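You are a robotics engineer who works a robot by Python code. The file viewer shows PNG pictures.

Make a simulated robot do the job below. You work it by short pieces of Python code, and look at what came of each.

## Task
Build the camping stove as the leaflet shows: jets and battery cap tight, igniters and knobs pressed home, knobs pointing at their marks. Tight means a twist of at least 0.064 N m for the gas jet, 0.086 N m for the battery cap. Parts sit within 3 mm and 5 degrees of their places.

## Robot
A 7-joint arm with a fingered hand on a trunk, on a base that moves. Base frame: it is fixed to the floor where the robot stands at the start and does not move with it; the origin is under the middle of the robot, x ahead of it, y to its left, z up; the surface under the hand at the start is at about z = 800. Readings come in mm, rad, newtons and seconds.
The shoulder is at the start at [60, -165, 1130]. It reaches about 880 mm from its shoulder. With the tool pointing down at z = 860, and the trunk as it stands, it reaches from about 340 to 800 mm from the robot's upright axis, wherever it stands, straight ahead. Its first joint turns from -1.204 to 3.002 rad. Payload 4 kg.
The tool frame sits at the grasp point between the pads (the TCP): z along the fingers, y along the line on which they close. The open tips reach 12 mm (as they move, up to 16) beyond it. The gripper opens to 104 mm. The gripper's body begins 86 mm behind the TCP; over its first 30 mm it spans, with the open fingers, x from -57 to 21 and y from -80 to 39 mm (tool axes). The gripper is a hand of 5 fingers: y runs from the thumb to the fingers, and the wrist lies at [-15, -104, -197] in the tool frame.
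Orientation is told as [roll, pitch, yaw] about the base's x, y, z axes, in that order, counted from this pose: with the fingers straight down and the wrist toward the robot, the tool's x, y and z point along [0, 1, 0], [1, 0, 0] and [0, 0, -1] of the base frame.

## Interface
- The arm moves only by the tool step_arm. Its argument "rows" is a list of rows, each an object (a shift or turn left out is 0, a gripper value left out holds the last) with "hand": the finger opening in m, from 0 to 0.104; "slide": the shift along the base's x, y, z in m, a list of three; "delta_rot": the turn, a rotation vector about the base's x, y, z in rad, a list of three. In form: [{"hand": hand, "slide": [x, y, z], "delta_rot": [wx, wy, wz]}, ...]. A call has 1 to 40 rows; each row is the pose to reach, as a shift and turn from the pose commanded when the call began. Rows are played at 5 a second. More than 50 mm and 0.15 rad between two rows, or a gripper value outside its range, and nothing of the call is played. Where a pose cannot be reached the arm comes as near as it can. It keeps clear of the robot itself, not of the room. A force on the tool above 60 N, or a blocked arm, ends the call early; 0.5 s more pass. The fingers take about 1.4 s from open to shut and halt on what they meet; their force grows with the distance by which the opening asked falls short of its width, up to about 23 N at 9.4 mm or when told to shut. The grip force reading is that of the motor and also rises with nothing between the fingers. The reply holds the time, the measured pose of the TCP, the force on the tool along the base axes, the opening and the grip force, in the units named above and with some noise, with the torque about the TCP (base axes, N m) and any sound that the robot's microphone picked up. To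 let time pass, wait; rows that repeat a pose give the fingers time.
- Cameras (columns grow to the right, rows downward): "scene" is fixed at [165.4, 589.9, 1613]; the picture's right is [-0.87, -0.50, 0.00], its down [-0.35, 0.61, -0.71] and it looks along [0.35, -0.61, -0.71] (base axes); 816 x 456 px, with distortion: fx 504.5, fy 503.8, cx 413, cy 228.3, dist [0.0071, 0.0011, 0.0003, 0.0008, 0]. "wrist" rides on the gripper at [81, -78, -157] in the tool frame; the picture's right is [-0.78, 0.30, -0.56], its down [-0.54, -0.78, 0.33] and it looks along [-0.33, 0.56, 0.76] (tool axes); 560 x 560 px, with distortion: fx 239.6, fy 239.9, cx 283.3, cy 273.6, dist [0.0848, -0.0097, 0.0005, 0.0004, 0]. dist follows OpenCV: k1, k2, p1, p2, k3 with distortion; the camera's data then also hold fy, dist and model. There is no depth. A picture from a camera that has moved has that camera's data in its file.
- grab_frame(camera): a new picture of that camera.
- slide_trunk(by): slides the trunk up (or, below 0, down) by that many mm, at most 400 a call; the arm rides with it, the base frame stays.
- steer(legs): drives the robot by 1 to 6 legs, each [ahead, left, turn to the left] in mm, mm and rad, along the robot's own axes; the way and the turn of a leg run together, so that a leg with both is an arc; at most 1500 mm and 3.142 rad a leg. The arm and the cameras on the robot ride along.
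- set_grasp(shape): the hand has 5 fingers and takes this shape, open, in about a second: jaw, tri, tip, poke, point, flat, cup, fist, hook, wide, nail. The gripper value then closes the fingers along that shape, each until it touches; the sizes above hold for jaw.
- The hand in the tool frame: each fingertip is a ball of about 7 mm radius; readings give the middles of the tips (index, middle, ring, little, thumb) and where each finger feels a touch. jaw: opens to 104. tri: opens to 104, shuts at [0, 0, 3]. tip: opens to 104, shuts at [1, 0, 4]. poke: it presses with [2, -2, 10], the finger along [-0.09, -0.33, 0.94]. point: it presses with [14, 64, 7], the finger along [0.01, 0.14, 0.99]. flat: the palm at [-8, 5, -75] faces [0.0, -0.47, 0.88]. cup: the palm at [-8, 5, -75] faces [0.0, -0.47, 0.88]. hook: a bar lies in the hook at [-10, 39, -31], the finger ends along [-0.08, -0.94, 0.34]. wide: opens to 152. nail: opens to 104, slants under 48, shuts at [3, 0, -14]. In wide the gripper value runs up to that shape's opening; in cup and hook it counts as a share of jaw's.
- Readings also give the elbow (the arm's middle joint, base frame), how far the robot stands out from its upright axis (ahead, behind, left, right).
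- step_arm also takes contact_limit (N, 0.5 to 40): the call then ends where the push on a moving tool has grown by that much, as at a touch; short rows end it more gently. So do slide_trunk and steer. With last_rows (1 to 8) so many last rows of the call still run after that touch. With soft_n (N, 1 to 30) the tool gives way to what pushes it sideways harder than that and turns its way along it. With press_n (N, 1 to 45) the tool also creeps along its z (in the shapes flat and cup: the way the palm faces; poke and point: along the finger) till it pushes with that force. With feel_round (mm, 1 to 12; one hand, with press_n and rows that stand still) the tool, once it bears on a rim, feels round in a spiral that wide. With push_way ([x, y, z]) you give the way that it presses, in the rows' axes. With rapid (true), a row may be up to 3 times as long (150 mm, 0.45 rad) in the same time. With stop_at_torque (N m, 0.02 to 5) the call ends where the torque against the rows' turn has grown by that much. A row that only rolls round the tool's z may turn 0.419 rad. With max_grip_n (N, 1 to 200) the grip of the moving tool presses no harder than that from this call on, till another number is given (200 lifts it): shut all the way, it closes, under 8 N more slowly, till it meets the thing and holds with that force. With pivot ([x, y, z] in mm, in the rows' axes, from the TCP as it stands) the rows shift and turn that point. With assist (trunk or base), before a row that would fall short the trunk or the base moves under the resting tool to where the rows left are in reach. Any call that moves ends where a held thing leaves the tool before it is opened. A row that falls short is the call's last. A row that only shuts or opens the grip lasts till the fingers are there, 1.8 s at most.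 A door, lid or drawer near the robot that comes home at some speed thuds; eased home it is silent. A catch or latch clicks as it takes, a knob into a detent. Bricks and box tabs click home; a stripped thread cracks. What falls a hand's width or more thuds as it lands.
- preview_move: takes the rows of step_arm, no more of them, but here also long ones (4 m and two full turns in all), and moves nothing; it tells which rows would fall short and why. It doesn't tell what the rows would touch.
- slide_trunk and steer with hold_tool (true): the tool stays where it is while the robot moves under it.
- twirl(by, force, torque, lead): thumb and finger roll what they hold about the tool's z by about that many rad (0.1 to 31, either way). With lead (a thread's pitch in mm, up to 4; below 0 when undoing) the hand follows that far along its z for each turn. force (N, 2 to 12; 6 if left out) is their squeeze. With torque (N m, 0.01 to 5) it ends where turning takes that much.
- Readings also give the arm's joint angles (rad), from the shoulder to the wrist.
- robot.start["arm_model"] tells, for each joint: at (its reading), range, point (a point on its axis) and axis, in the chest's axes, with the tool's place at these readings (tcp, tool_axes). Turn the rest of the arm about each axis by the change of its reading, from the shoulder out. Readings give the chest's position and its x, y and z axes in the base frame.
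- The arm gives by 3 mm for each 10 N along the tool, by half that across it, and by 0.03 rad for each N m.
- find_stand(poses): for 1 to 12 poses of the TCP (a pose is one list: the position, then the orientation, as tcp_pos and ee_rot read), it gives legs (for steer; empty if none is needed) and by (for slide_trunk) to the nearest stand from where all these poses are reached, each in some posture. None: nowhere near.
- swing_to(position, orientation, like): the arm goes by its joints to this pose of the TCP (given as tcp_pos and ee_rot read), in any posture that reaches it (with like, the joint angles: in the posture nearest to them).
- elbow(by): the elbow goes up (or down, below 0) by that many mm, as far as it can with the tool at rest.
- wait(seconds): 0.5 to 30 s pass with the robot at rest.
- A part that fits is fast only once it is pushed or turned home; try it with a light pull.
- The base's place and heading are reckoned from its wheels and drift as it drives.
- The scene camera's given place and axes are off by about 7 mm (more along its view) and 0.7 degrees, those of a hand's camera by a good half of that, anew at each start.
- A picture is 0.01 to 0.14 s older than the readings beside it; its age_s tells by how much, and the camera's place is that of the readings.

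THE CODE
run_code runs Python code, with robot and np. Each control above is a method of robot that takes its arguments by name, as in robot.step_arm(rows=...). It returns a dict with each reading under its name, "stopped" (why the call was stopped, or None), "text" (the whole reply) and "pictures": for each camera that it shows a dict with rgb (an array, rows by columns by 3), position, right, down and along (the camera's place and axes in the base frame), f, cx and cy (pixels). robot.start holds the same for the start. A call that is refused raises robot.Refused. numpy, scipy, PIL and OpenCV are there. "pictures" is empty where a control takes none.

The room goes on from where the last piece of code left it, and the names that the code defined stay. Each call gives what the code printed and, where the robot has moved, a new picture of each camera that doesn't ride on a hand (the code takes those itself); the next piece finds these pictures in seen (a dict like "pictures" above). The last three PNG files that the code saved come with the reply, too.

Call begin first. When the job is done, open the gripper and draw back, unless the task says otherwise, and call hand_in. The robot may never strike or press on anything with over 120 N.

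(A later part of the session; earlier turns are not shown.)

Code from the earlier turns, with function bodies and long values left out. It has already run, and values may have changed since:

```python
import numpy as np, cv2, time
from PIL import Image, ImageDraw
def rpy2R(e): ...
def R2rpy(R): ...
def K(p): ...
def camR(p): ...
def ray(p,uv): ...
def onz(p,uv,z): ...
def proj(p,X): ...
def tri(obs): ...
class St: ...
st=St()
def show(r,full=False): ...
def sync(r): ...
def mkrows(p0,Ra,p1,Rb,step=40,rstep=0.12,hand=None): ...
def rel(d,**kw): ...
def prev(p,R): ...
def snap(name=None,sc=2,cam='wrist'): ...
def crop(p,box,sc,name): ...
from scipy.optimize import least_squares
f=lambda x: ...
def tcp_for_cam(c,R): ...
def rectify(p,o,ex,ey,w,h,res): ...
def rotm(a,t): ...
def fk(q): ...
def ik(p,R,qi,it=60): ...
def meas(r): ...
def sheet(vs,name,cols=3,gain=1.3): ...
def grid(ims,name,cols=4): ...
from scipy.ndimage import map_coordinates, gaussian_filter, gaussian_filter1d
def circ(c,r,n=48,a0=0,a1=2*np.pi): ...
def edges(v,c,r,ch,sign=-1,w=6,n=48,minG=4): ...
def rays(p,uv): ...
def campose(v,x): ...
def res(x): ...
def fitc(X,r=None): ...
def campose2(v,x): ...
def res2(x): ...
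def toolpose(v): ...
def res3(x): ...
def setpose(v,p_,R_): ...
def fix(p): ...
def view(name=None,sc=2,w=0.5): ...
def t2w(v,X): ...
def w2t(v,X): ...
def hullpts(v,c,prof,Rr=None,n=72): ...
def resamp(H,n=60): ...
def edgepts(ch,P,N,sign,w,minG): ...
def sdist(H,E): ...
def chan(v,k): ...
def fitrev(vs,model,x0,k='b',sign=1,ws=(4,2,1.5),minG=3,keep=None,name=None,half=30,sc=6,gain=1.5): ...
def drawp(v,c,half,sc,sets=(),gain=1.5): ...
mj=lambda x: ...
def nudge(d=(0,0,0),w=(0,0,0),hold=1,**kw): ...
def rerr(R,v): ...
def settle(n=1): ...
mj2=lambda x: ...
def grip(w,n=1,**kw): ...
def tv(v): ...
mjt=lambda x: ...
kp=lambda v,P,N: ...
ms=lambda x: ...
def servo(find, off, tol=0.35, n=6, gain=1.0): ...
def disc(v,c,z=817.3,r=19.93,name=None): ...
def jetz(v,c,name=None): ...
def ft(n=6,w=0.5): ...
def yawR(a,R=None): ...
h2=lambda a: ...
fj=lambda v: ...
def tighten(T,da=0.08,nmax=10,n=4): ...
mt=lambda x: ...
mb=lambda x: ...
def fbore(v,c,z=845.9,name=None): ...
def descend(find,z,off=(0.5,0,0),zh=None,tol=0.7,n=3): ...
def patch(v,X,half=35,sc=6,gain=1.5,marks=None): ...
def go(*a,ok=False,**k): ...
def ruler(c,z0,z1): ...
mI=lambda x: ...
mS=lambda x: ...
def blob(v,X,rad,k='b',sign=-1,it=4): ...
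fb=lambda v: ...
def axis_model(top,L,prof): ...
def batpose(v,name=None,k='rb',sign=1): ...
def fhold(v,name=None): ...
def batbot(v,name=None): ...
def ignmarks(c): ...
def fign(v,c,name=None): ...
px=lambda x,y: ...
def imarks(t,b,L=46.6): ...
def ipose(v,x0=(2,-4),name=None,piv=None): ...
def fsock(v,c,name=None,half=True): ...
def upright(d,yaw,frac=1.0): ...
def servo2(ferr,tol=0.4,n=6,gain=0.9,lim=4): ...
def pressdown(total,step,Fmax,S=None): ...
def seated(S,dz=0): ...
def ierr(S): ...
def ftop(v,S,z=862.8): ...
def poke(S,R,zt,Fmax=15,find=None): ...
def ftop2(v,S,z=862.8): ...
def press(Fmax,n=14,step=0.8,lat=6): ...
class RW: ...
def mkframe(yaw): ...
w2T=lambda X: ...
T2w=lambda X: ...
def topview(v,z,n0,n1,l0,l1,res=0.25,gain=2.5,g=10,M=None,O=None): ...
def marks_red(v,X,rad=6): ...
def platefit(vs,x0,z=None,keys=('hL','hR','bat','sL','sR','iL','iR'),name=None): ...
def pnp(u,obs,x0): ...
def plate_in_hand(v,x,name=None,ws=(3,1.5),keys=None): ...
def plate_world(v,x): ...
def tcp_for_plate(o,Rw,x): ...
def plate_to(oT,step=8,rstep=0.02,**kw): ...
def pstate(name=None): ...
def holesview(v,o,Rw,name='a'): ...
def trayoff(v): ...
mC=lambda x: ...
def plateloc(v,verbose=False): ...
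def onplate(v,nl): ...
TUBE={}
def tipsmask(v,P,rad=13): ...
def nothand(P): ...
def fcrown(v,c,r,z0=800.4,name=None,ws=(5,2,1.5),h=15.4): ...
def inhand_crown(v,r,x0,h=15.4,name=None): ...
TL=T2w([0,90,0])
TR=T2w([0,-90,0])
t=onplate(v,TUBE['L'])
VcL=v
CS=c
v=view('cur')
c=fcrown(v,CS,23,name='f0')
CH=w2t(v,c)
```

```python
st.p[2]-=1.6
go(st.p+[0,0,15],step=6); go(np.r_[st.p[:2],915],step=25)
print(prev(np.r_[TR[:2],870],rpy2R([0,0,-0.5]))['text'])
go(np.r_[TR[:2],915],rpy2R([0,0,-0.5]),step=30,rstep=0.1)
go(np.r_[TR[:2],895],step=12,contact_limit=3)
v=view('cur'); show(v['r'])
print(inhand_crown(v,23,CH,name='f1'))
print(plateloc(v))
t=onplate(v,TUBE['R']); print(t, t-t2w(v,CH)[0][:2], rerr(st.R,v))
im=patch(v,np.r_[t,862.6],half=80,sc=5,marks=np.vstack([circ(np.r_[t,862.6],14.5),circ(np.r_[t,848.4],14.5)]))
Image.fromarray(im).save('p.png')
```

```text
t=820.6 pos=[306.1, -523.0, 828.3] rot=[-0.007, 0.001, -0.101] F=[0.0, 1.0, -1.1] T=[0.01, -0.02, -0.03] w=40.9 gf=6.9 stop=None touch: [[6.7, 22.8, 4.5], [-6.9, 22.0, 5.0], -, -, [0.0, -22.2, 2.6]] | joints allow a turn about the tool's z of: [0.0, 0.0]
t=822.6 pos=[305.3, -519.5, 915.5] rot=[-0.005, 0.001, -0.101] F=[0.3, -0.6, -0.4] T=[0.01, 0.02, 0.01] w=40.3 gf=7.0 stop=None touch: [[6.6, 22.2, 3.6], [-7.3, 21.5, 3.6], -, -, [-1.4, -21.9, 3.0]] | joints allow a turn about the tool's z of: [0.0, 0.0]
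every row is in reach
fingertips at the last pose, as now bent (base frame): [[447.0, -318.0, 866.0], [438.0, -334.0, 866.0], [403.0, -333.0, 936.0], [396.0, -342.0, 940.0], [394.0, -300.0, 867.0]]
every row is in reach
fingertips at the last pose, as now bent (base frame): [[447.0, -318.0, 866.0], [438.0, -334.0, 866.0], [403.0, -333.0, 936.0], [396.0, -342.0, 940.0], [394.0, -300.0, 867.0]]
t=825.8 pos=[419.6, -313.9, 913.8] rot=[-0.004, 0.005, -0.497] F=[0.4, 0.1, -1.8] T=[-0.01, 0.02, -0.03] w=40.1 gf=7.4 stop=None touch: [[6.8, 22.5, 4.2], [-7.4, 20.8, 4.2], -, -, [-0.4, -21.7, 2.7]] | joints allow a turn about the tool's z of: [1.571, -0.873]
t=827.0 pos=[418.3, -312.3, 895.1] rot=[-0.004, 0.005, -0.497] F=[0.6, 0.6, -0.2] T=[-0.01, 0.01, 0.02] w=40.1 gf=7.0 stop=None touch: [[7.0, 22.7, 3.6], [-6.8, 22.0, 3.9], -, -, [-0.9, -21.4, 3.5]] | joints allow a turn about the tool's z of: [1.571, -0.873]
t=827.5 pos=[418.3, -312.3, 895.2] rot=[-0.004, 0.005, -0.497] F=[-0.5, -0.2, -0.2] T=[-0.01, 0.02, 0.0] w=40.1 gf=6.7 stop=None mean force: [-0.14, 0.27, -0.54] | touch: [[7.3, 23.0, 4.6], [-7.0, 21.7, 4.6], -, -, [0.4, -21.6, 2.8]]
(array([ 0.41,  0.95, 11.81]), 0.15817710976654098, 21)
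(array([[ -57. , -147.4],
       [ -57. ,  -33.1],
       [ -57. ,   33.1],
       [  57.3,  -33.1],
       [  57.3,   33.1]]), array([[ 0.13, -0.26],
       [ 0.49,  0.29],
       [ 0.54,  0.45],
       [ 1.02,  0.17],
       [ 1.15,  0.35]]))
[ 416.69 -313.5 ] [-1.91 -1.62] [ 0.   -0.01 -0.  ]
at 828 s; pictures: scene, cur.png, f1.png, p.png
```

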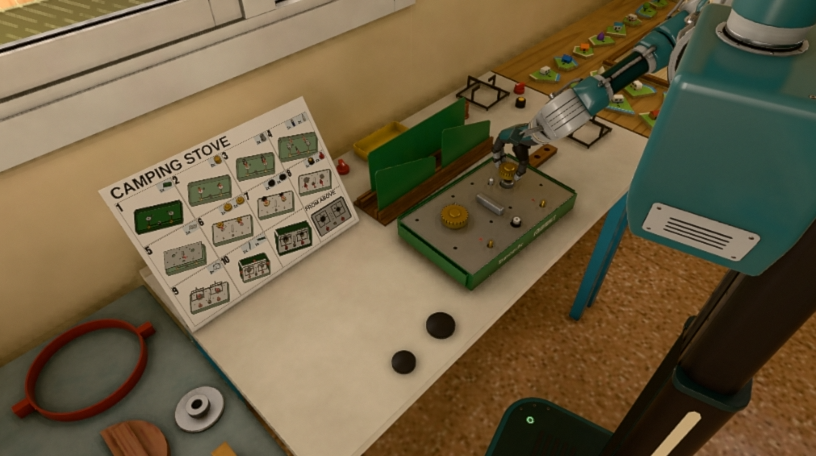

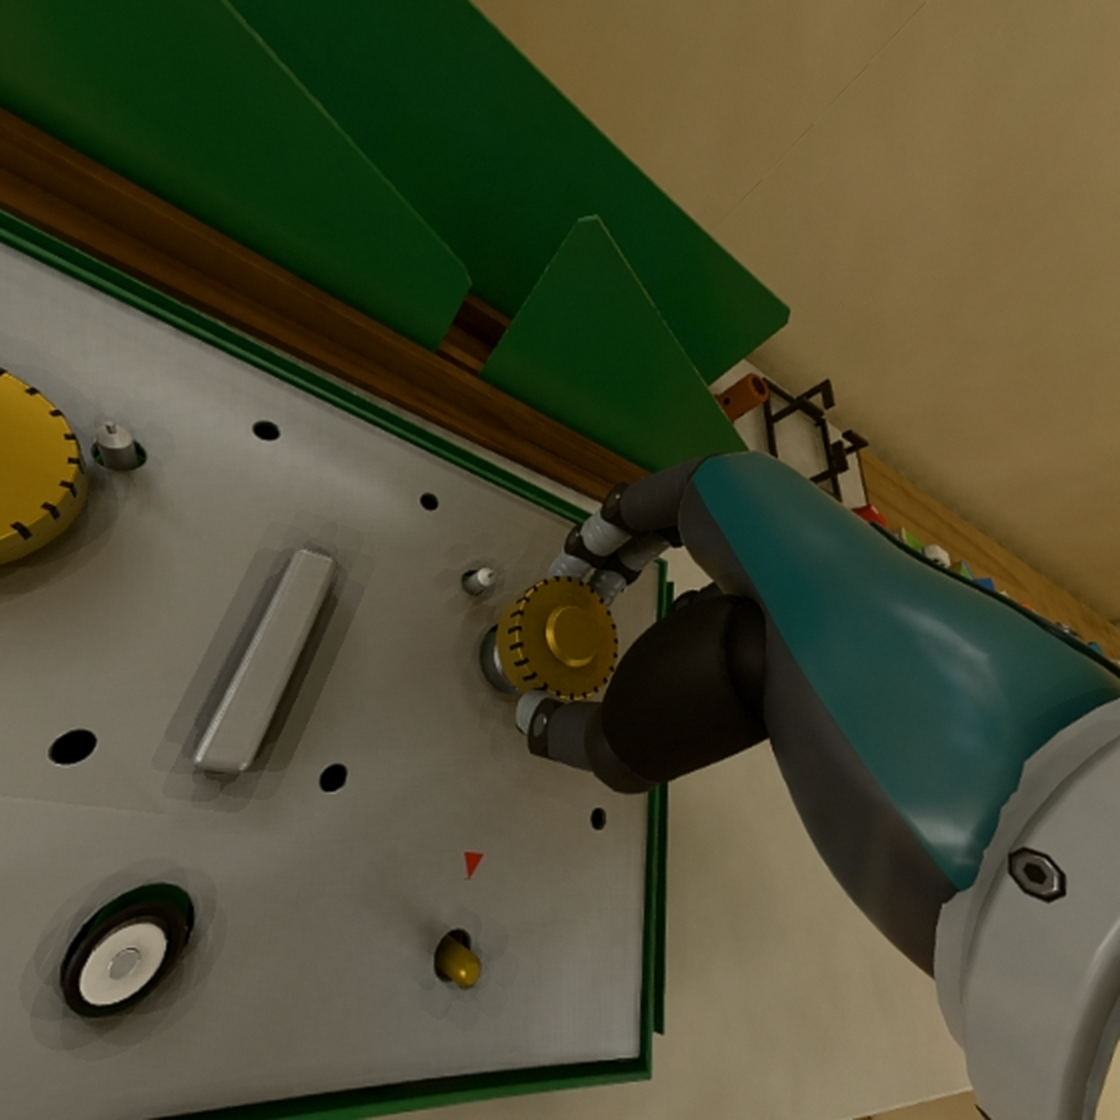

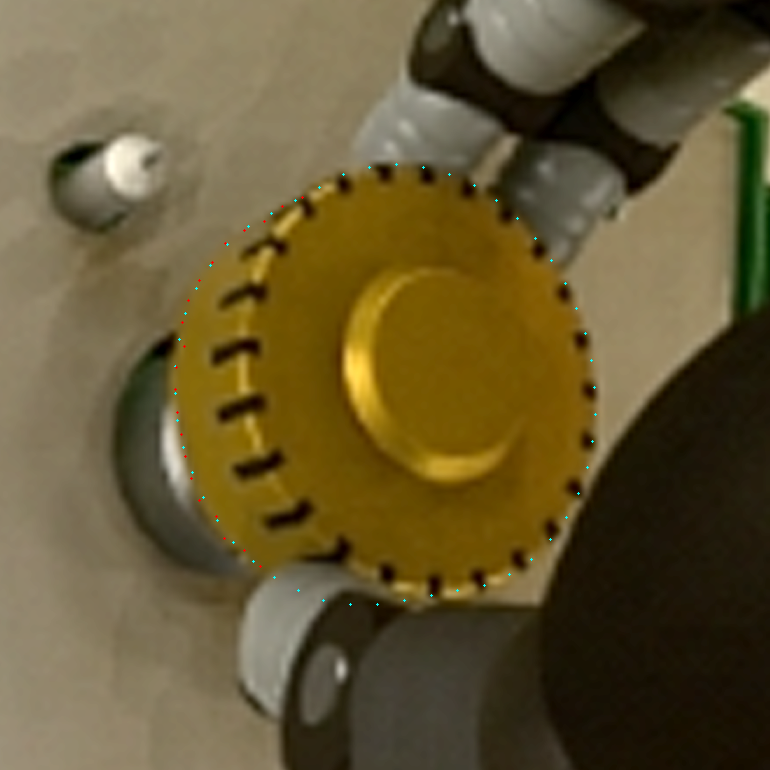

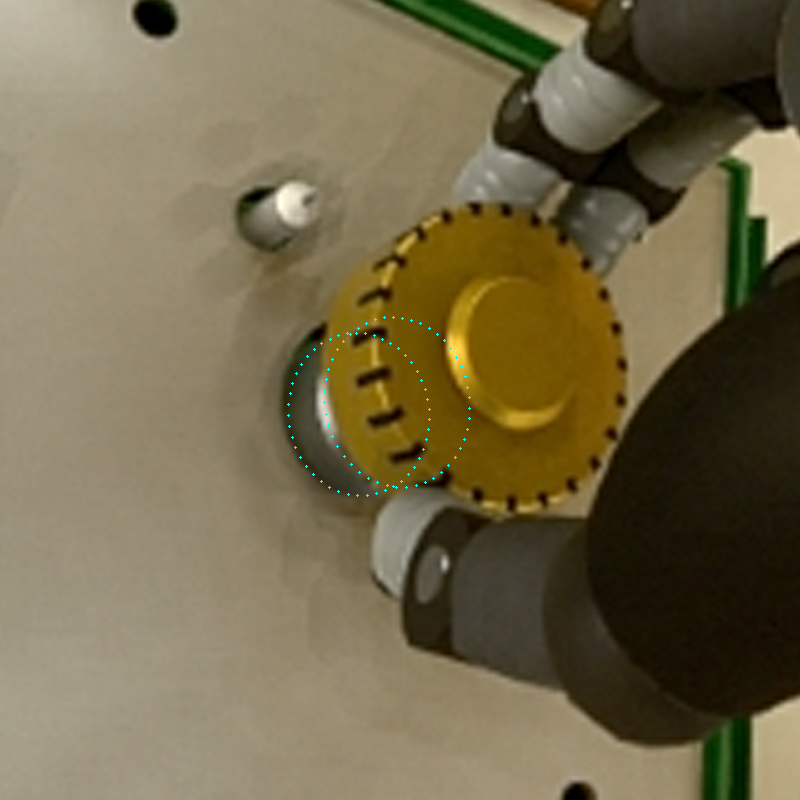

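```python
CH=np.array([0.9,0.5,11.8])
go(np.r_[st.p[:2]+[-1.2,-0.8],878],step=6,contact_limit=2.5)
v,e=servo(lambda v:onplate(v,TUBE['R']),CH,tol=0.5,n=5)
z0=v['p'][2]; print(z0,st.p)
r=go(st.p-[0,0,18],step=1.2,contact_limit=2.0)
v=view('cur'); show(v['r']); print(v['p'], 'bottom z',t2w(v,CH)[0])
def seat(F=1.5,n=4,d=0.7):
    for i in range(n):
        r=go(st.p-[0,0,d],hold=3,q=True); Fm=r.get('mean force',r['ft_force']); print(r['tcp_pos'],Fm)
        if Fm[2]>F or np.hypot(*Fm[:2])>4: break
seat()
v=view('cur'); show(v['r']); print(v['p'], 'bottom z',t2w(v,CH)[0])
```

```text
t=828.6 pos=[417.1, -314.4, 877.7] rot=[-0.003, 0.007, -0.498] F=[-0.1, 0.5, -1.3] T=[-0.02, -0.01, 0.01] w=40.1 gf=6.7 stop=None touch: [[7.1, 22.6, 3.6], [-7.1, 22.1, 4.0], -, -, [0.6, -21.9, 3.3]] | joints allow a turn about the tool's z of: [1.745, -0.873]
servo 0 [ 416.51 -313.77] err [-2.03  0.16] z 878.3 rot [ 1.04 -7.86 -4.5 ]
servo 1 [ 416.53 -314.12] err [0.1  0.09] z 879.8 rot [ 1.74 -6.15 -3.25]
879.8012462519405 [ 415.63 -314.74  878.  ]
t=833.1 pos=[415.9, -313.9, 865.6] rot=[-0.006, 0.005, -0.496] F=[-0.8, 0.7, 0.8] T=[-0.01, -0.02, 0.0] w=40.1 gf=7.0 stop=stopped in row 12: the force on the tool changed by as much as was asked; the commanded pose now lies on the row's line, as far along as the tool got touch: [[7.4, 23.2, 4.4], [-6.6, 21.8, 2.5], -, -, [0.3, -22.6, 2.5]] | joints allow a turn about the tool's z of: [1.745, -0.873] | stopped in row 12: the force on the tool changed by as much as was asked; the commanded pose now lies on the row's line, as far along as the tool got
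t=833.6 pos=[416.1, -313.9, 865.6] rot=[-0.005, 0.003, -0.499] F=[0.7, -0.2, -0.4] T=[0.02, -0.01, -0.01] w=40.1 gf=7.2 stop=None mean force: [-0.25, 0.38, -0.65] | touch: [[7.8, 23.0, 3.2], [-7.3, 22.6, 2.8], -, -, [-0.2, -22.5, 2.7]]
[ 416.48 -314.26  865.74] bottom z [ 417.29 -313.73  853.93]
[416.5, -313.1, 865.4] [0.44, -0.27, 1.36]
[416.3, -313.4, 865.0] [0.66, 0.6, 2.87]
t=835.9 pos=[416.3, -313.4, 865.0] rot=[-0.005, 0.003, -0.495] F=[0.8, 0.2, 3.0] T=[0.03, 0.02, -0.01] w=40.1 gf=7.5 stop=None mean force: [0.62, 0.36, 2.75] | touch: [[7.0, 22.8, 3.2], [-7.2, 22.9, 3.2], -, -, [0.4, -22.2, 2.9]]
[ 416.34 -313.47  865.25] bottom z [ 417.15 -312.94  853.44]
at 836 s; pictures: scene, cur.png
```

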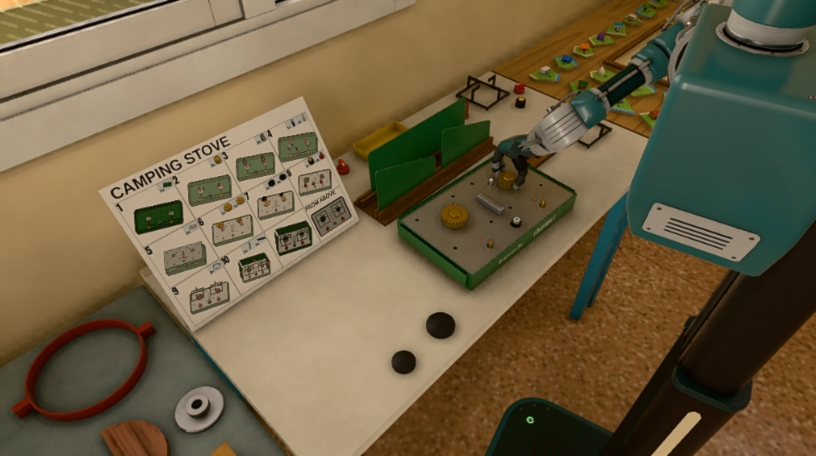

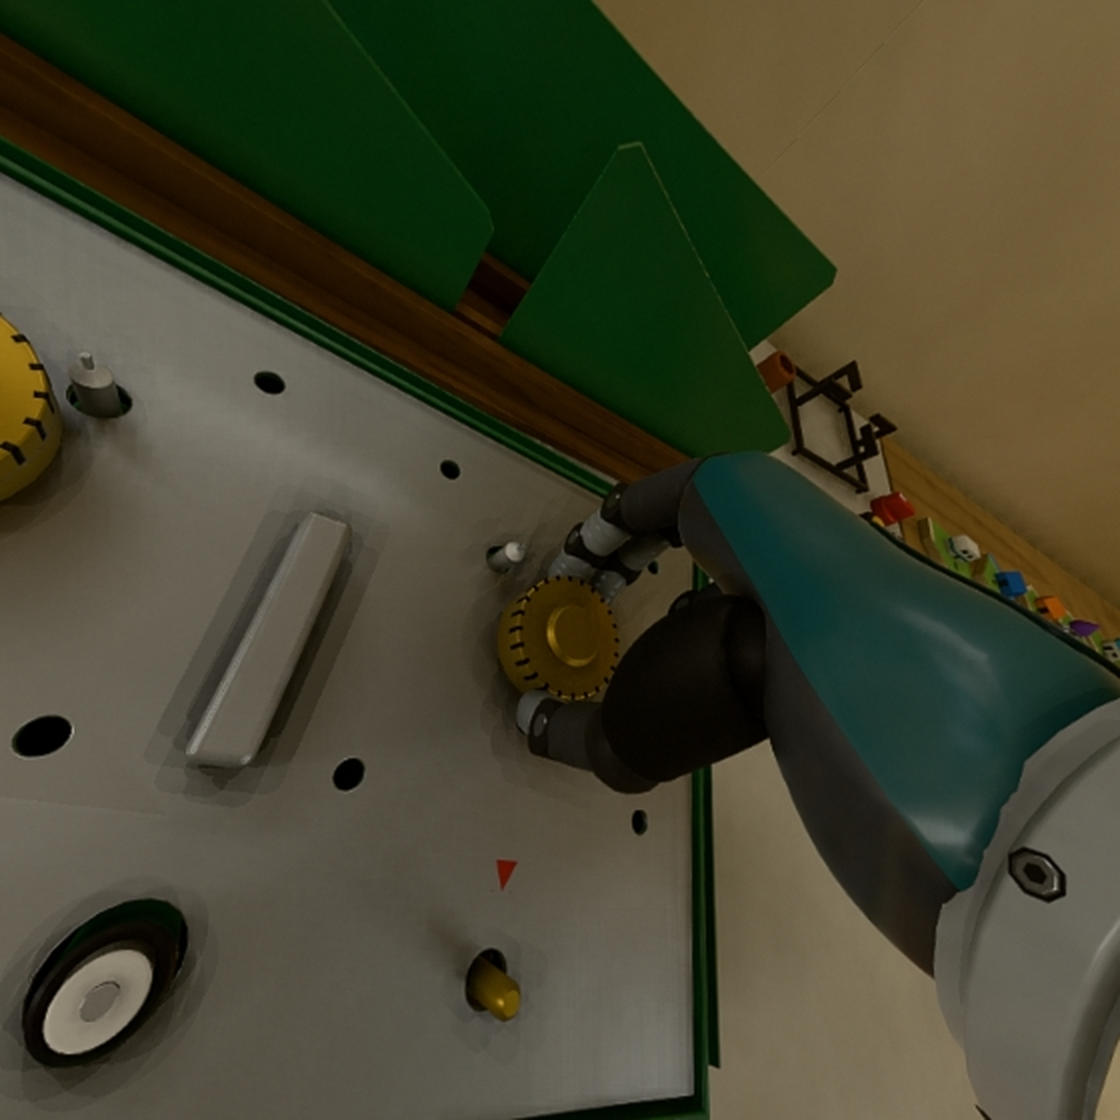

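```python
go(st.p+[0,0,1],q=True)
grip(60,1)
go(st.p+[0,0,50],step=12)
v=view(); VcR=v
c=fcrown(v,t,23,z0=853.7,name='f0'); print(c, w2T(c), c[:2]-onplate(v,[0,-90.2]))
go(T2w([0,-30,925]),rpy2R([0,0,0.0]),step=25,rstep=0.1)
V1=view('cur')
go(T2w([0,60,925]),rpy2R([0,0,0.7]),step=25,rstep=0.1)
V2=view('cur2')
def crownfit(vs,c,r,name=None,z0=853.7):
    kp_=lambda v,P,N: tipsmask(v,P)&nothand(P)&~((P[:,1]>340)&(P[:,0]>262))
    return fitrev(vs,lambda x:([x[0],x[1],0],[(r,x[2]),(r,x[2]+15.4)]),[c[0],c[1],z0],'sat',-1,ws=(5,2,1.5),keep=kp_,name=name,half=55,sc=4)
x,m,n_=crownfit([VcL,V1,V2],TL,28.7,'f1'); print(x,w2T(x),m,n_)
for vv in (VcL,V1,V2,VcR): print(plateloc(vv)[1].mean(0))
```

```text
t=838.0 pos=[414.9, -313.5, 864.7] rot=[-0.006, 0.003, -0.495] F=[1.2, -0.8, -0.2] T=[-0.02, 0.0, -0.02] w=59.5 gf=0.1 stop=None mean force: [0.4, 0.0, 0.65] | joints allow a turn about the tool's z of: [1.745, -0.873]
t=839.5 pos=[415.0, -314.7, 915.4] rot=[-0.005, 0.002, -0.496] F=[-0.7, -0.5, 0.4] T=[0.02, -0.01, 0.02] w=59.5 gf=0.0 stop=None joints allow a turn about the tool's z of: [1.571, -0.873]
[ 415.16 -314.06  853.7 ] [ -2.41 -90.82 853.7 ] [-3.28  0.95]
t=841.5 pos=[436.2, -256.3, 925.8] rot=[-0.005, -0.005, -0.007] F=[0.0, -0.2, -0.1] T=[-0.02, -0.01, 0.02] w=59.5 gf=0.0 stop=None joints allow a turn about the tool's z of: [1.92, -0.524]
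t=843.9 pos=[461.8, -169.6, 925.4] rot=[0.0, -0.005, 0.697] F=[0.4, 0.1, -0.4] T=[-0.01, -0.03, 0.01] w=59.6 gf=0.0 stop=None joints allow a turn about the tool's z of: [1.745, -3.491]
[ 469.62 -143.32  859.29] [ -0.83  88.38 859.29] 0.4918062294509582 163
[ 0.57 -0.28]
[1.37 0.36]
[ 1.41 -0.89]
[ 0.77 -0.87]
at 844 s; pictures: scene, cur.png, cur2.png, f1.png
```

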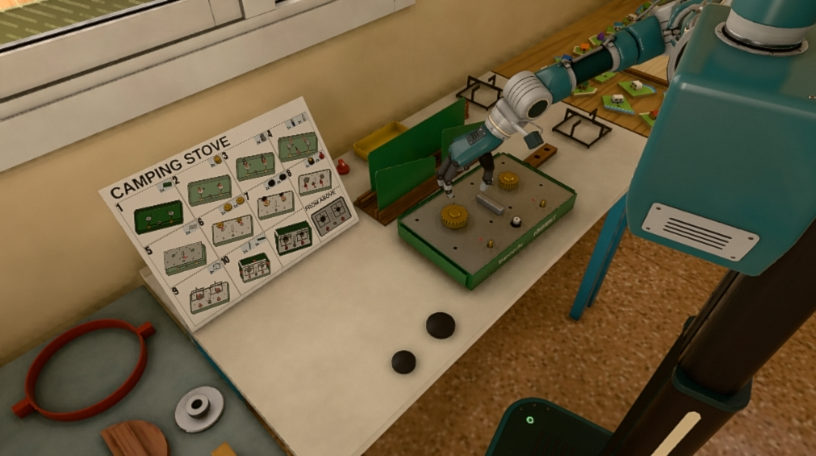

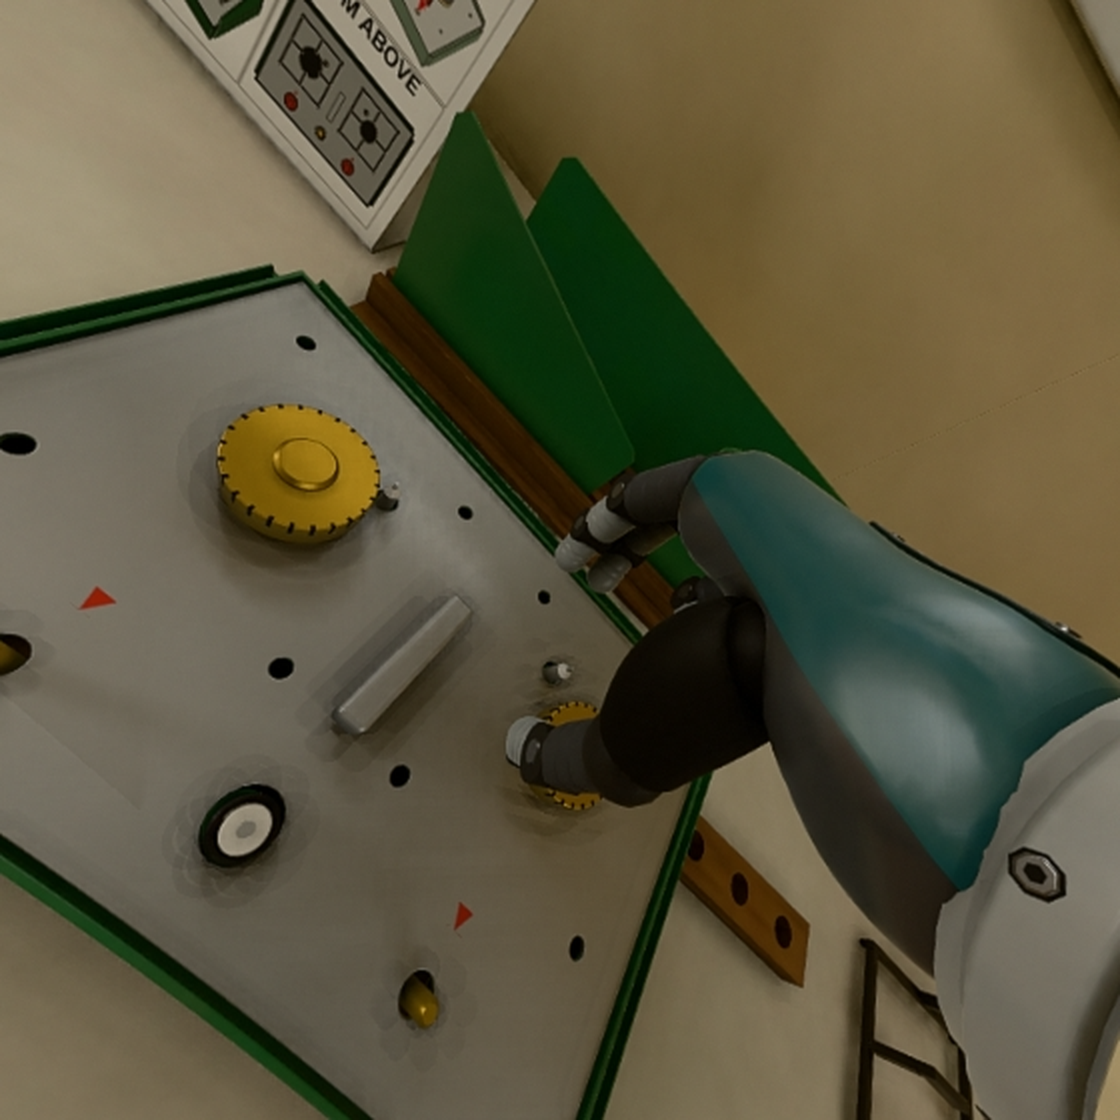

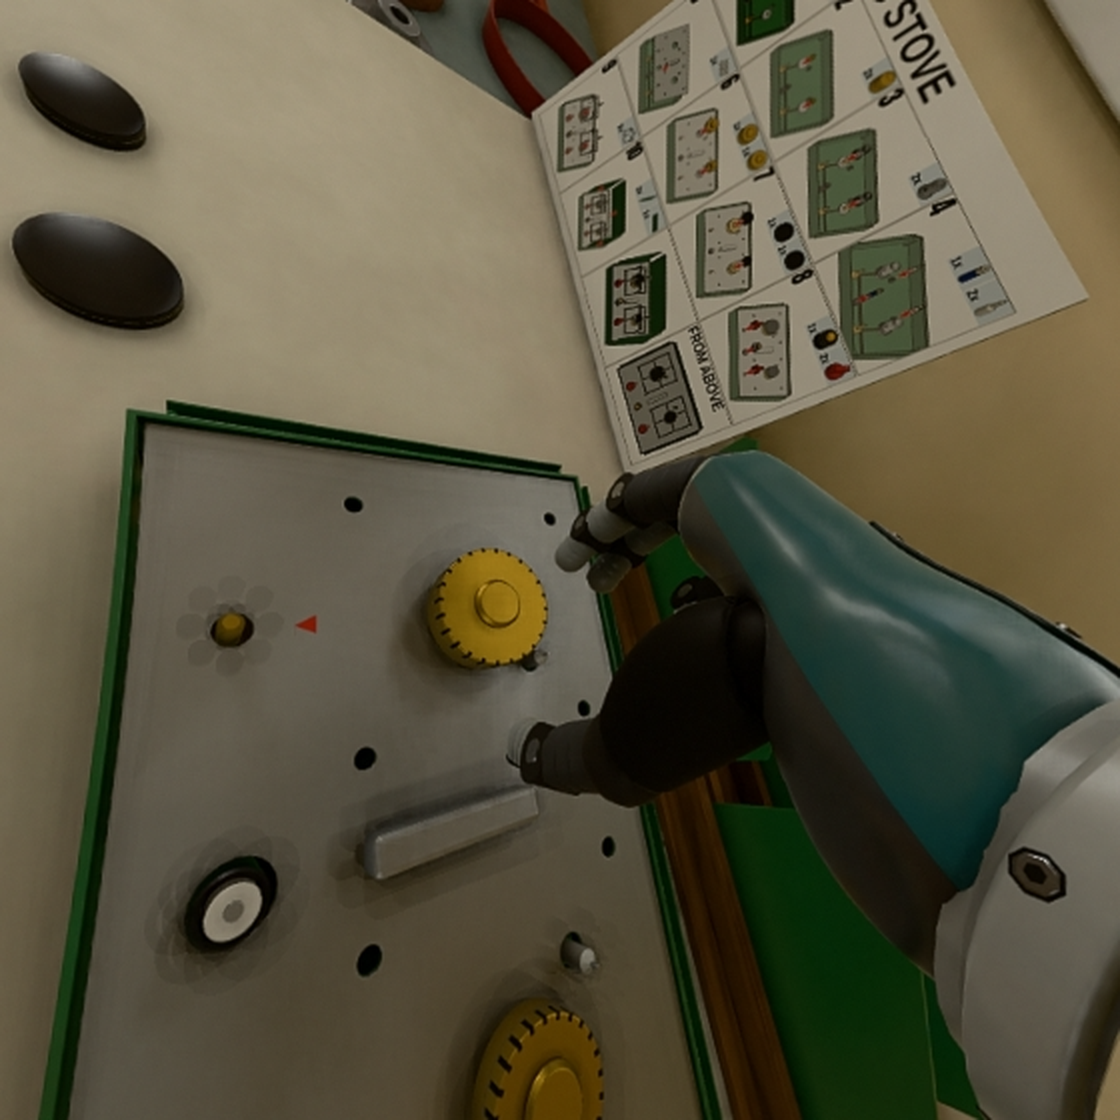

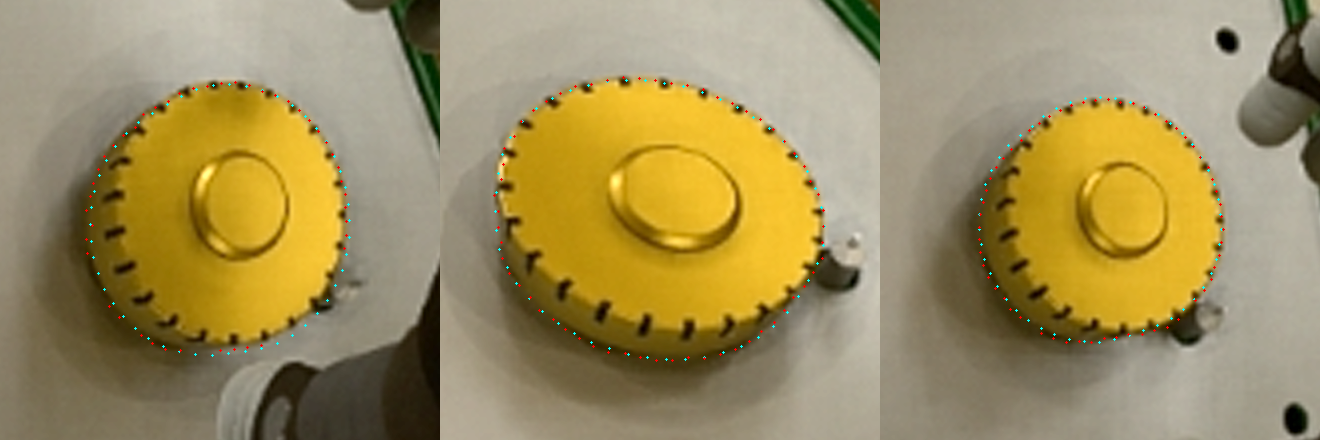

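```python
def yel(v):
    a=v['rgb'].astype(float); return (a[...,0]+a[...,1])/2-a[...,2]
def rimedges(v,c,r,z,w=3,far=True):
    P,N=resamp(hullpts(v,np.r_[c[:2],0],[(r,z)]),72)
    # keep the side away from the camera (silhouette of the top rim)
    d=proj(v,np.r_[c[:2],z])[0]-proj(v,np.r_[c[:2],z-10])[0]; d/=np.linalg.norm(d)
    m=(N@d>0.1)&tipsmask(v,P)&nothand(P)&~((P[:,1]>340)&(P[:,0]>262))
    return edgepts(yel(v),P[m],N[m],-1,w,8)
def rimfit(vs,c,r,z,fz=True,name=None,cor=True):
    x=np.r_[c[:2],z]
    offs=[np.r_[plateloc(v)[1].mean(0),0] if cor else np.zeros(3) for v in vs]
    for w in (4,2,1.5):
        Es=[rimedges(v,x+o,r,x[2],w) for v,o in zip(vs,offs)]
        f=lambda y: np.concatenate([sdist(hullpts(v,np.r_[y[:2]+o[:2],0],[(r,y[2] if fz else z)]),E) for v,E,o in zip(vs,Es,offs) if len(E)])
        s=least_squares(f,x,loss='cauchy',f_scale=0.4); x=s.x
    if name:
        grid([drawp(v,proj(v,x)[0],55,4,[(proj(v,circ(x+o,r)),(0,255,255)),(E,(255,0,0))],1.5) for v,E,o in zip(vs,Es,offs)],name,len(vs))
    return x,np.median(np.abs(s.fun)),len(s.fun)
x,m,n_=rimfit([VcL,V1,V2],TL,28.7,869.1,name='f1'); print(w2T(x),m,n_)
for vv in (VcL,V1,V2): print(w2T(rimfit([vv],TL,28.7,869.1,fz=False)[0]))
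print(w2T(rimfit([VcR],TR,23,869.1,fz=False,name='f0')[0]))
```

```text
[  0.34  89.57 870.11] 0.19547203811707448 92
[  1.    89.76 869.1 ]
[  1.03  90.15 869.1 ]
[  0.99  89.55 869.1 ]
[ -2.85 -89.99 869.1 ]
at 844 s; pictures: f1.png, f0.png
```

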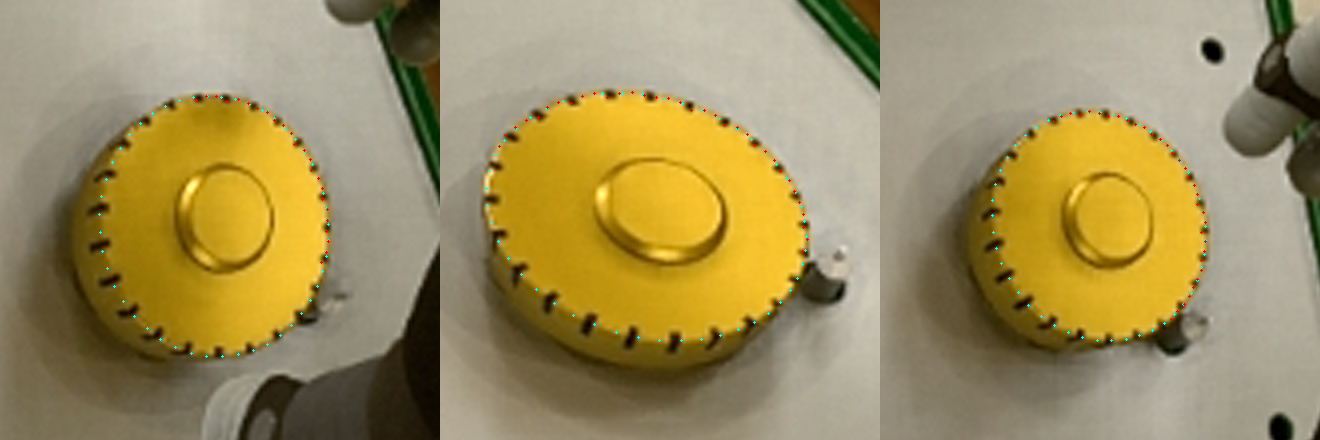

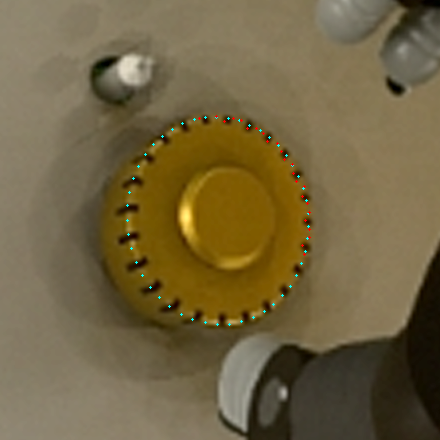

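```python
CRW={'L':np.array([0.7,89.7]),'R':np.array([-2.85,-90.0])}
go(T2w([-2,-90,915]),rpy2R([0,0,-0.5]),step=25,rstep=0.1)
go(np.r_[st.p[:2],885],step=12,contact_limit=3)
def frim(v,side):
    r=28.7 if side=='L' else 23
    return rimfit([v],T2w(np.r_[CRW[side],0]),r,869.4,fz=False,cor=False)[0]
v,e=servo(lambda v:frim(v,'R'),np.array([0.6,0.4,12]),tol=0.6,n=3)
print(w2T(rimfit([v],TR,23,869.4,fz=False)[0]))
go(np.r_[st.p[:2],866],step=5,contact_limit=2.5)
v,e=servo(lambda v:frim(v,'R'),np.array([0.6,0.4,12]),tol=0.6,n=3)
print(w2T(rimfit([v],TR,23,869.4,fz=False,name='f0')[0]))
r=grip(50,1,max_grip_n=6)
r=grip(30,2,max_grip_n=6)
v=view('cur'); show(v['r'])
x=rimfit([v],TR,23,869.4,fz=False,name='f1')[0]; print(w2T(x), plateloc(v))
```

```text
t=847.2 pos=[415.2, -314.9, 916.2] rot=[0.004, -0.003, -0.506] F=[-0.8, 0.4, -0.3] T=[0.02, -0.01, 0.01] w=59.6 gf=0.0 stop=None joints allow a turn about the tool's z of: [1.571, -0.873]
t=848.9 pos=[416.1, -312.0, 885.8] rot=[0.002, -0.003, -0.504] F=[-0.4, 0.7, -0.8] T=[0.02, 0.0, -0.02] w=59.6 gf=0.0 stop=None joints allow a turn about the tool's z of: [1.571, -0.873]
servo 0 [ 416.07 -311.74  869.4 ] err [-1.1  -0.03] z 885.8 rot [-1.3   2.38  3.1 ]
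servo 1 [ 416.25 -312.6   869.4 ] err [-0.45  0.91] z 885.4 rot [-0.66  2.68  3.11]
servo 2 [ 415.05 -313.8   869.4 ] err [-0.45 -2.07] z 886.0 rot [-1.11  3.36  3.3 ]
[ -3.03 -89.68 869.4 ]
t=852.6 pos=[413.8, -312.2, 865.3] rot=[0.004, -0.001, -0.504] F=[0.1, 0.2, -0.1] T=[-0.02, 0.02, 0.0] w=59.6 gf=0.1 stop=None joints allow a turn about the tool's z of: [1.745, -0.873]
Traceback (most recent call last):
  File "code118", line 10, in <lambda>
    v,e=servo(lambda v:frim(v,'R'),np.array([0.6,0.4,12]),tol=0.6,n=3)
                       ~~~~^^^^^^^
  File "code118", line 6, in frim
    return rimfit([v],T2w(np.r_[CRW[side],0]),r,869.4,fz=False,cor=False)[0]
           ~~~~~~^^^^^^^^^^^^^^^^^^^^^^^^^^^^^^^^^^^^^^^^^^^^^^^^^^^^^^^^
  File "code117", line 15, in rimfit
    s=least_squares(f,x,loss='cauchy',f_scale=0.4); x=s.x
  File "code117", line 14, in <lambda>
    f=lambda y: np.concatenate([sdist(hullpts(v,np.r_[y[:2]+o[:2],0],[(r,y[2] if fz else z)]),E) for v,E,o in zip(vs,Es,offs) if len(E)])
                ~~~~~~~~~~~~~~^^^^^^^^^^^^^^^^^^^^^^^^^^^^^^^^^^^^^^^^^^^^^^^^^^^^^^^^^^^^^^^^^^^^^^^^^^^^^^^^^^^^^^^^^^^^^^^^^^^^^^^^^^^
ValueError: need at least one array to concatenate
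at 853 s; pictures: scene
```

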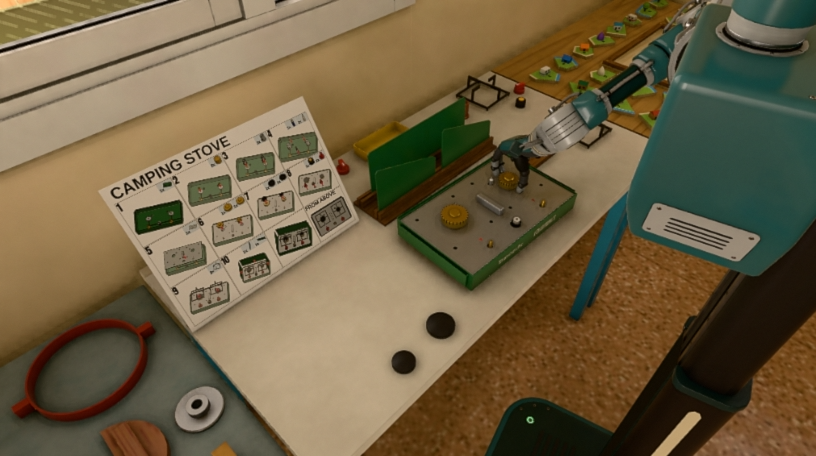

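```python
def rimedges(v,c,r,z,w=3,far=True):
    P,N=resamp(hullpts(v,np.r_[c[:2],0],[(r,z)]),72)
    d=proj(v,np.r_[c[:2],z])[0]-proj(v,np.r_[c[:2],z-10])[0]; d/=np.linalg.norm(d)
    g=v['rgb'].astype(float).mean(2)
    inn=map_coordinates(yel(v),(P-3*N)[:,::-1].T,order=1)
    out=map_coordinates(g,(P+3*N)[:,::-1].T,order=1)
    m=(N@d>-0.05)&(inn>25)&(out>22)&~((P[:,1]>335)&(P[:,0]>262)&(P[:,1]<420))
    return edgepts(yel(v),P[m],N[m],-1,w,6)
v=view('cur')
x=rimfit([v],T2w([-3,-90,0]),23,869.4,fz=False,name='f0'); print(w2T(x[0]),x[1:])
c=frim(v,'R'); print(w2t(v,c))
```

```text
[ -3.26 -88.49 869.4 ] (np.float64(0.2985760344226662), 21)
[ 1.26  0.96 -3.46]
at 854 s; pictures: scene, cur.png, f0.png
```

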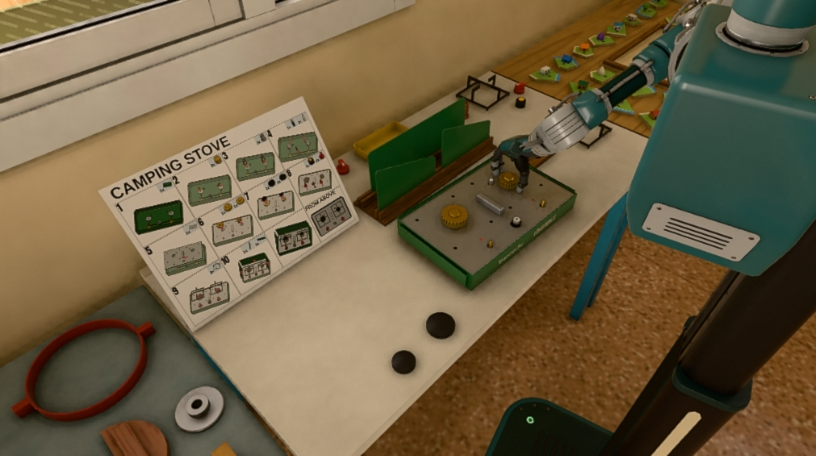

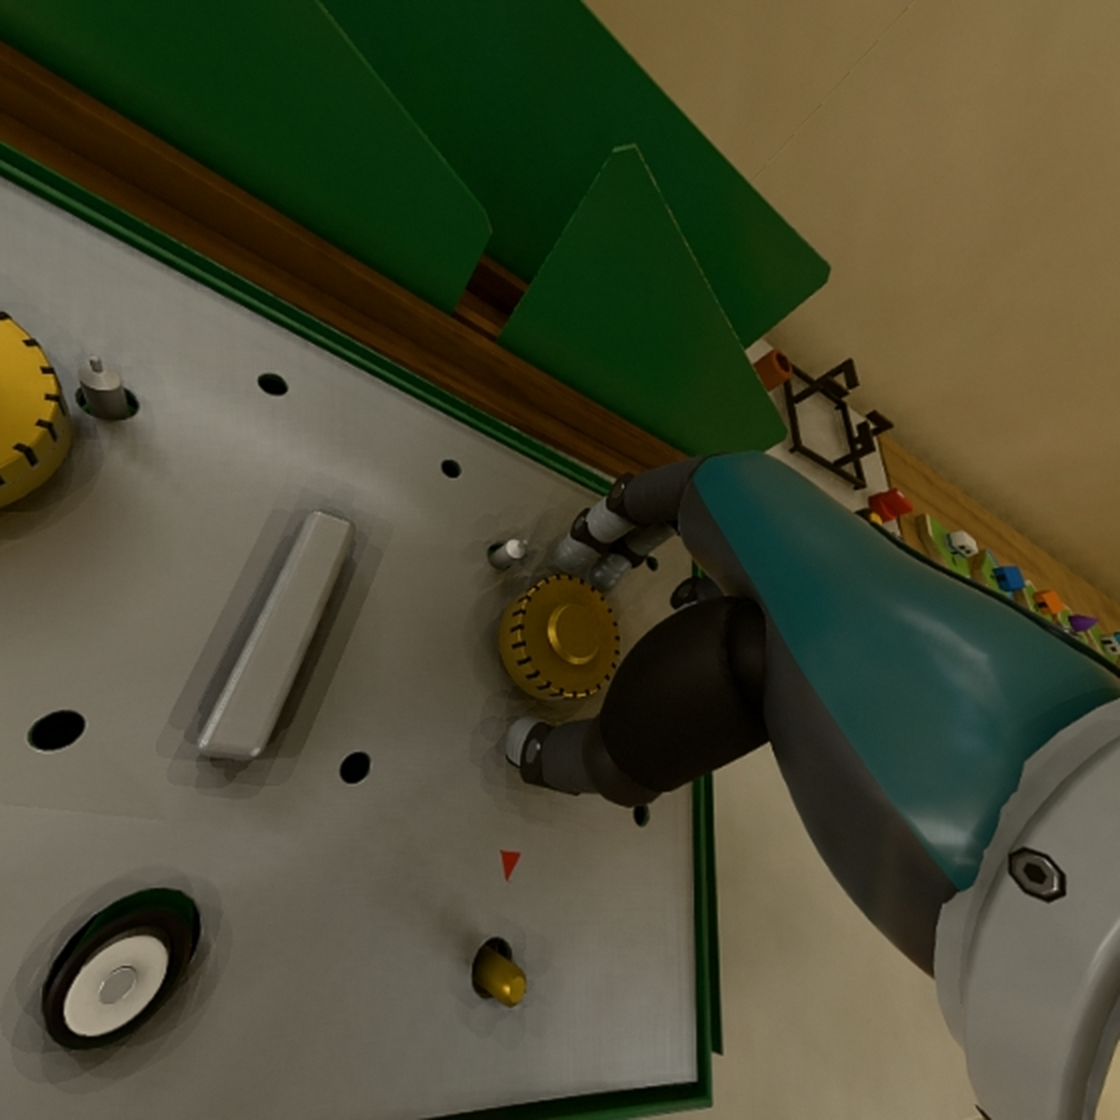

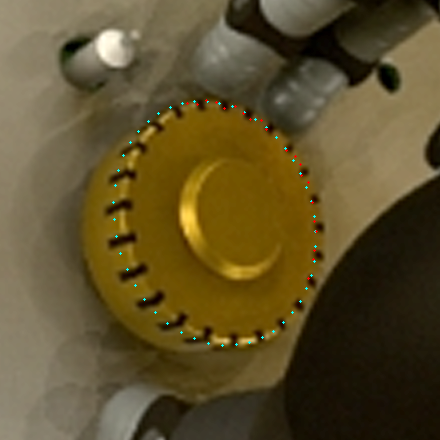

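```python
r=grip(50,1,max_grip_n=6)
r=grip(30,2,max_grip_n=6)
CH=np.array([0.9,0.5,11.8])
nudge([0,0,1.5])
for i in range(5):
    v=view(); t=onplate(v,[-0.3,-90.1]); e=t-t2w(v,CH)[0][:2]; F=v['r']['mean force']
    print(i,e,v['p'],F)
    if np.linalg.norm(e)<0.6 or np.hypot(*F[:2])>2.5: break
    nudge(np.r_[e*0.7,0])
v=view('cur'); print(v['p'])
```

```text
t=854.5 pos=[413.9, -312.6, 865.6] rot=[0.002, -0.003, -0.504] F=[-0.8, -0.5, 0.2] T=[-0.03, -0.02, 0.03] w=49.1 gf=0.2 stop=None mean force: [0.06, -0.24, 0.04] | joints allow a turn about the tool's z of: [1.745, -0.873]
t=856.0 pos=[415.3, -312.5, 866.6] rot=[0.002, -0.003, -0.504] F=[1.3, -1.3, 0.1] T=[-0.01, 0.0, 0.03] w=38.7 gf=6.0 stop=None mean force: [0.98, -0.59, 0.13] | touch: [[7.6, 22.9, 3.4], [-7.6, 23.4, 3.9], -, -, [0.0, -21.0, 3.0]] | joints allow a turn about the tool's z of: [1.745, -0.873]
0 [ 3.05 -2.1 ] [ 414.31 -312.97  867.86] [0.95, -0.35, -0.65]
1 [ 0.95 -1.06] [ 415.48 -313.47  867.78] [-0.03, 0.03, -0.73]
2 [-0.24 -0.77] [ 416.31 -314.86  868.15] [0.05, -0.4, -0.94]
3 [0.17 0.32] [ 417.56 -315.36  867.61] [0.09, -0.26, -0.72]
[ 417.61 -315.36  867.6 ]
at 861 s; pictures: scene, cur.png
```

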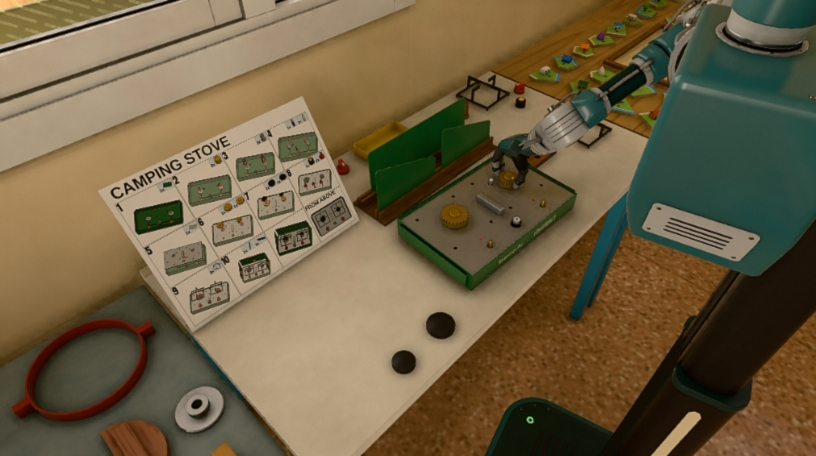

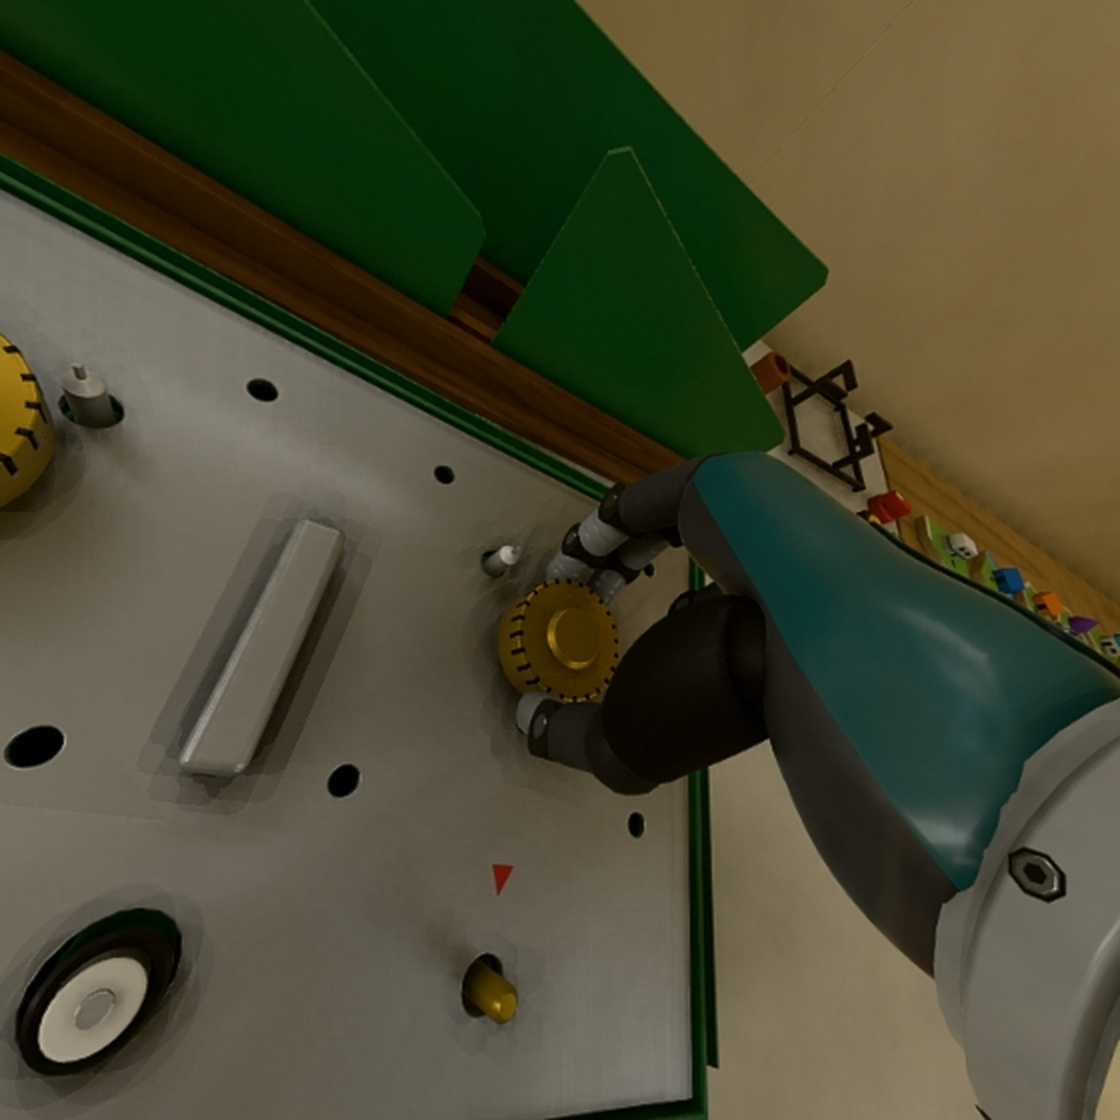

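```python
r=nudge([0,0,-1.6],hold=3); show(r)
v=view(); print(onplate(v,[-0.3,-90.1])-t2w(v,CH)[0][:2],v['p'],v['r']['mean force'])
grip(58,1); sync(st.last)
go(st.p+[0,0,48],step=12)
v=view('cur'); VcR=v
x=rimfit([v],T2w([-1,-90,0]),23,869.4,fz=False,name='f0'); print(w2T(x[0]),x[1:])
```

```text
t=862.0 pos=[416.6, -315.5, 866.0] rot=[0.002, -0.003, -0.504] F=[-0.3, -0.1, 1.0] T=[0.03, 0.02, -0.02] w=39.4 gf=6.0 stop=None mean force: [-0.48, -0.16, 0.35] | touch: [[7.9, 21.6, 4.3], [-7.1, 22.4, 4.4], -, -, [-0.3, -21.9, 2.5]] | joints allow a turn about the tool's z of: [1.745, -0.873]
[-0.38  0.62] [ 417.51 -315.18  866.29] [-0.2, -0.23, 1.25]
t=864.0 pos=[416.7, -315.6, 865.7] rot=[0.002, -0.003, -0.504] F=[0.7, -1.1, 0.3] T=[0.01, -0.02, -0.01] w=57.8 gf=0.1 stop=None mean force: [-0.14, -0.11, 0.2] | joints allow a turn about the tool's z of: [1.745, -0.873]
t=865.3 pos=[414.3, -315.6, 913.9] rot=[0.002, -0.003, -0.504] F=[-0.3, 0.2, 0.5] T=[-0.02, 0.0, -0.01] w=57.8 gf=0.0 stop=None joints allow a turn about the tool's z of: [1.571, -0.873]
[ -0.06 -91.91 869.4 ] (np.float64(0.3444042720596485), 26)
at 866 s; pictures: scene, cur.png, f0.png
```

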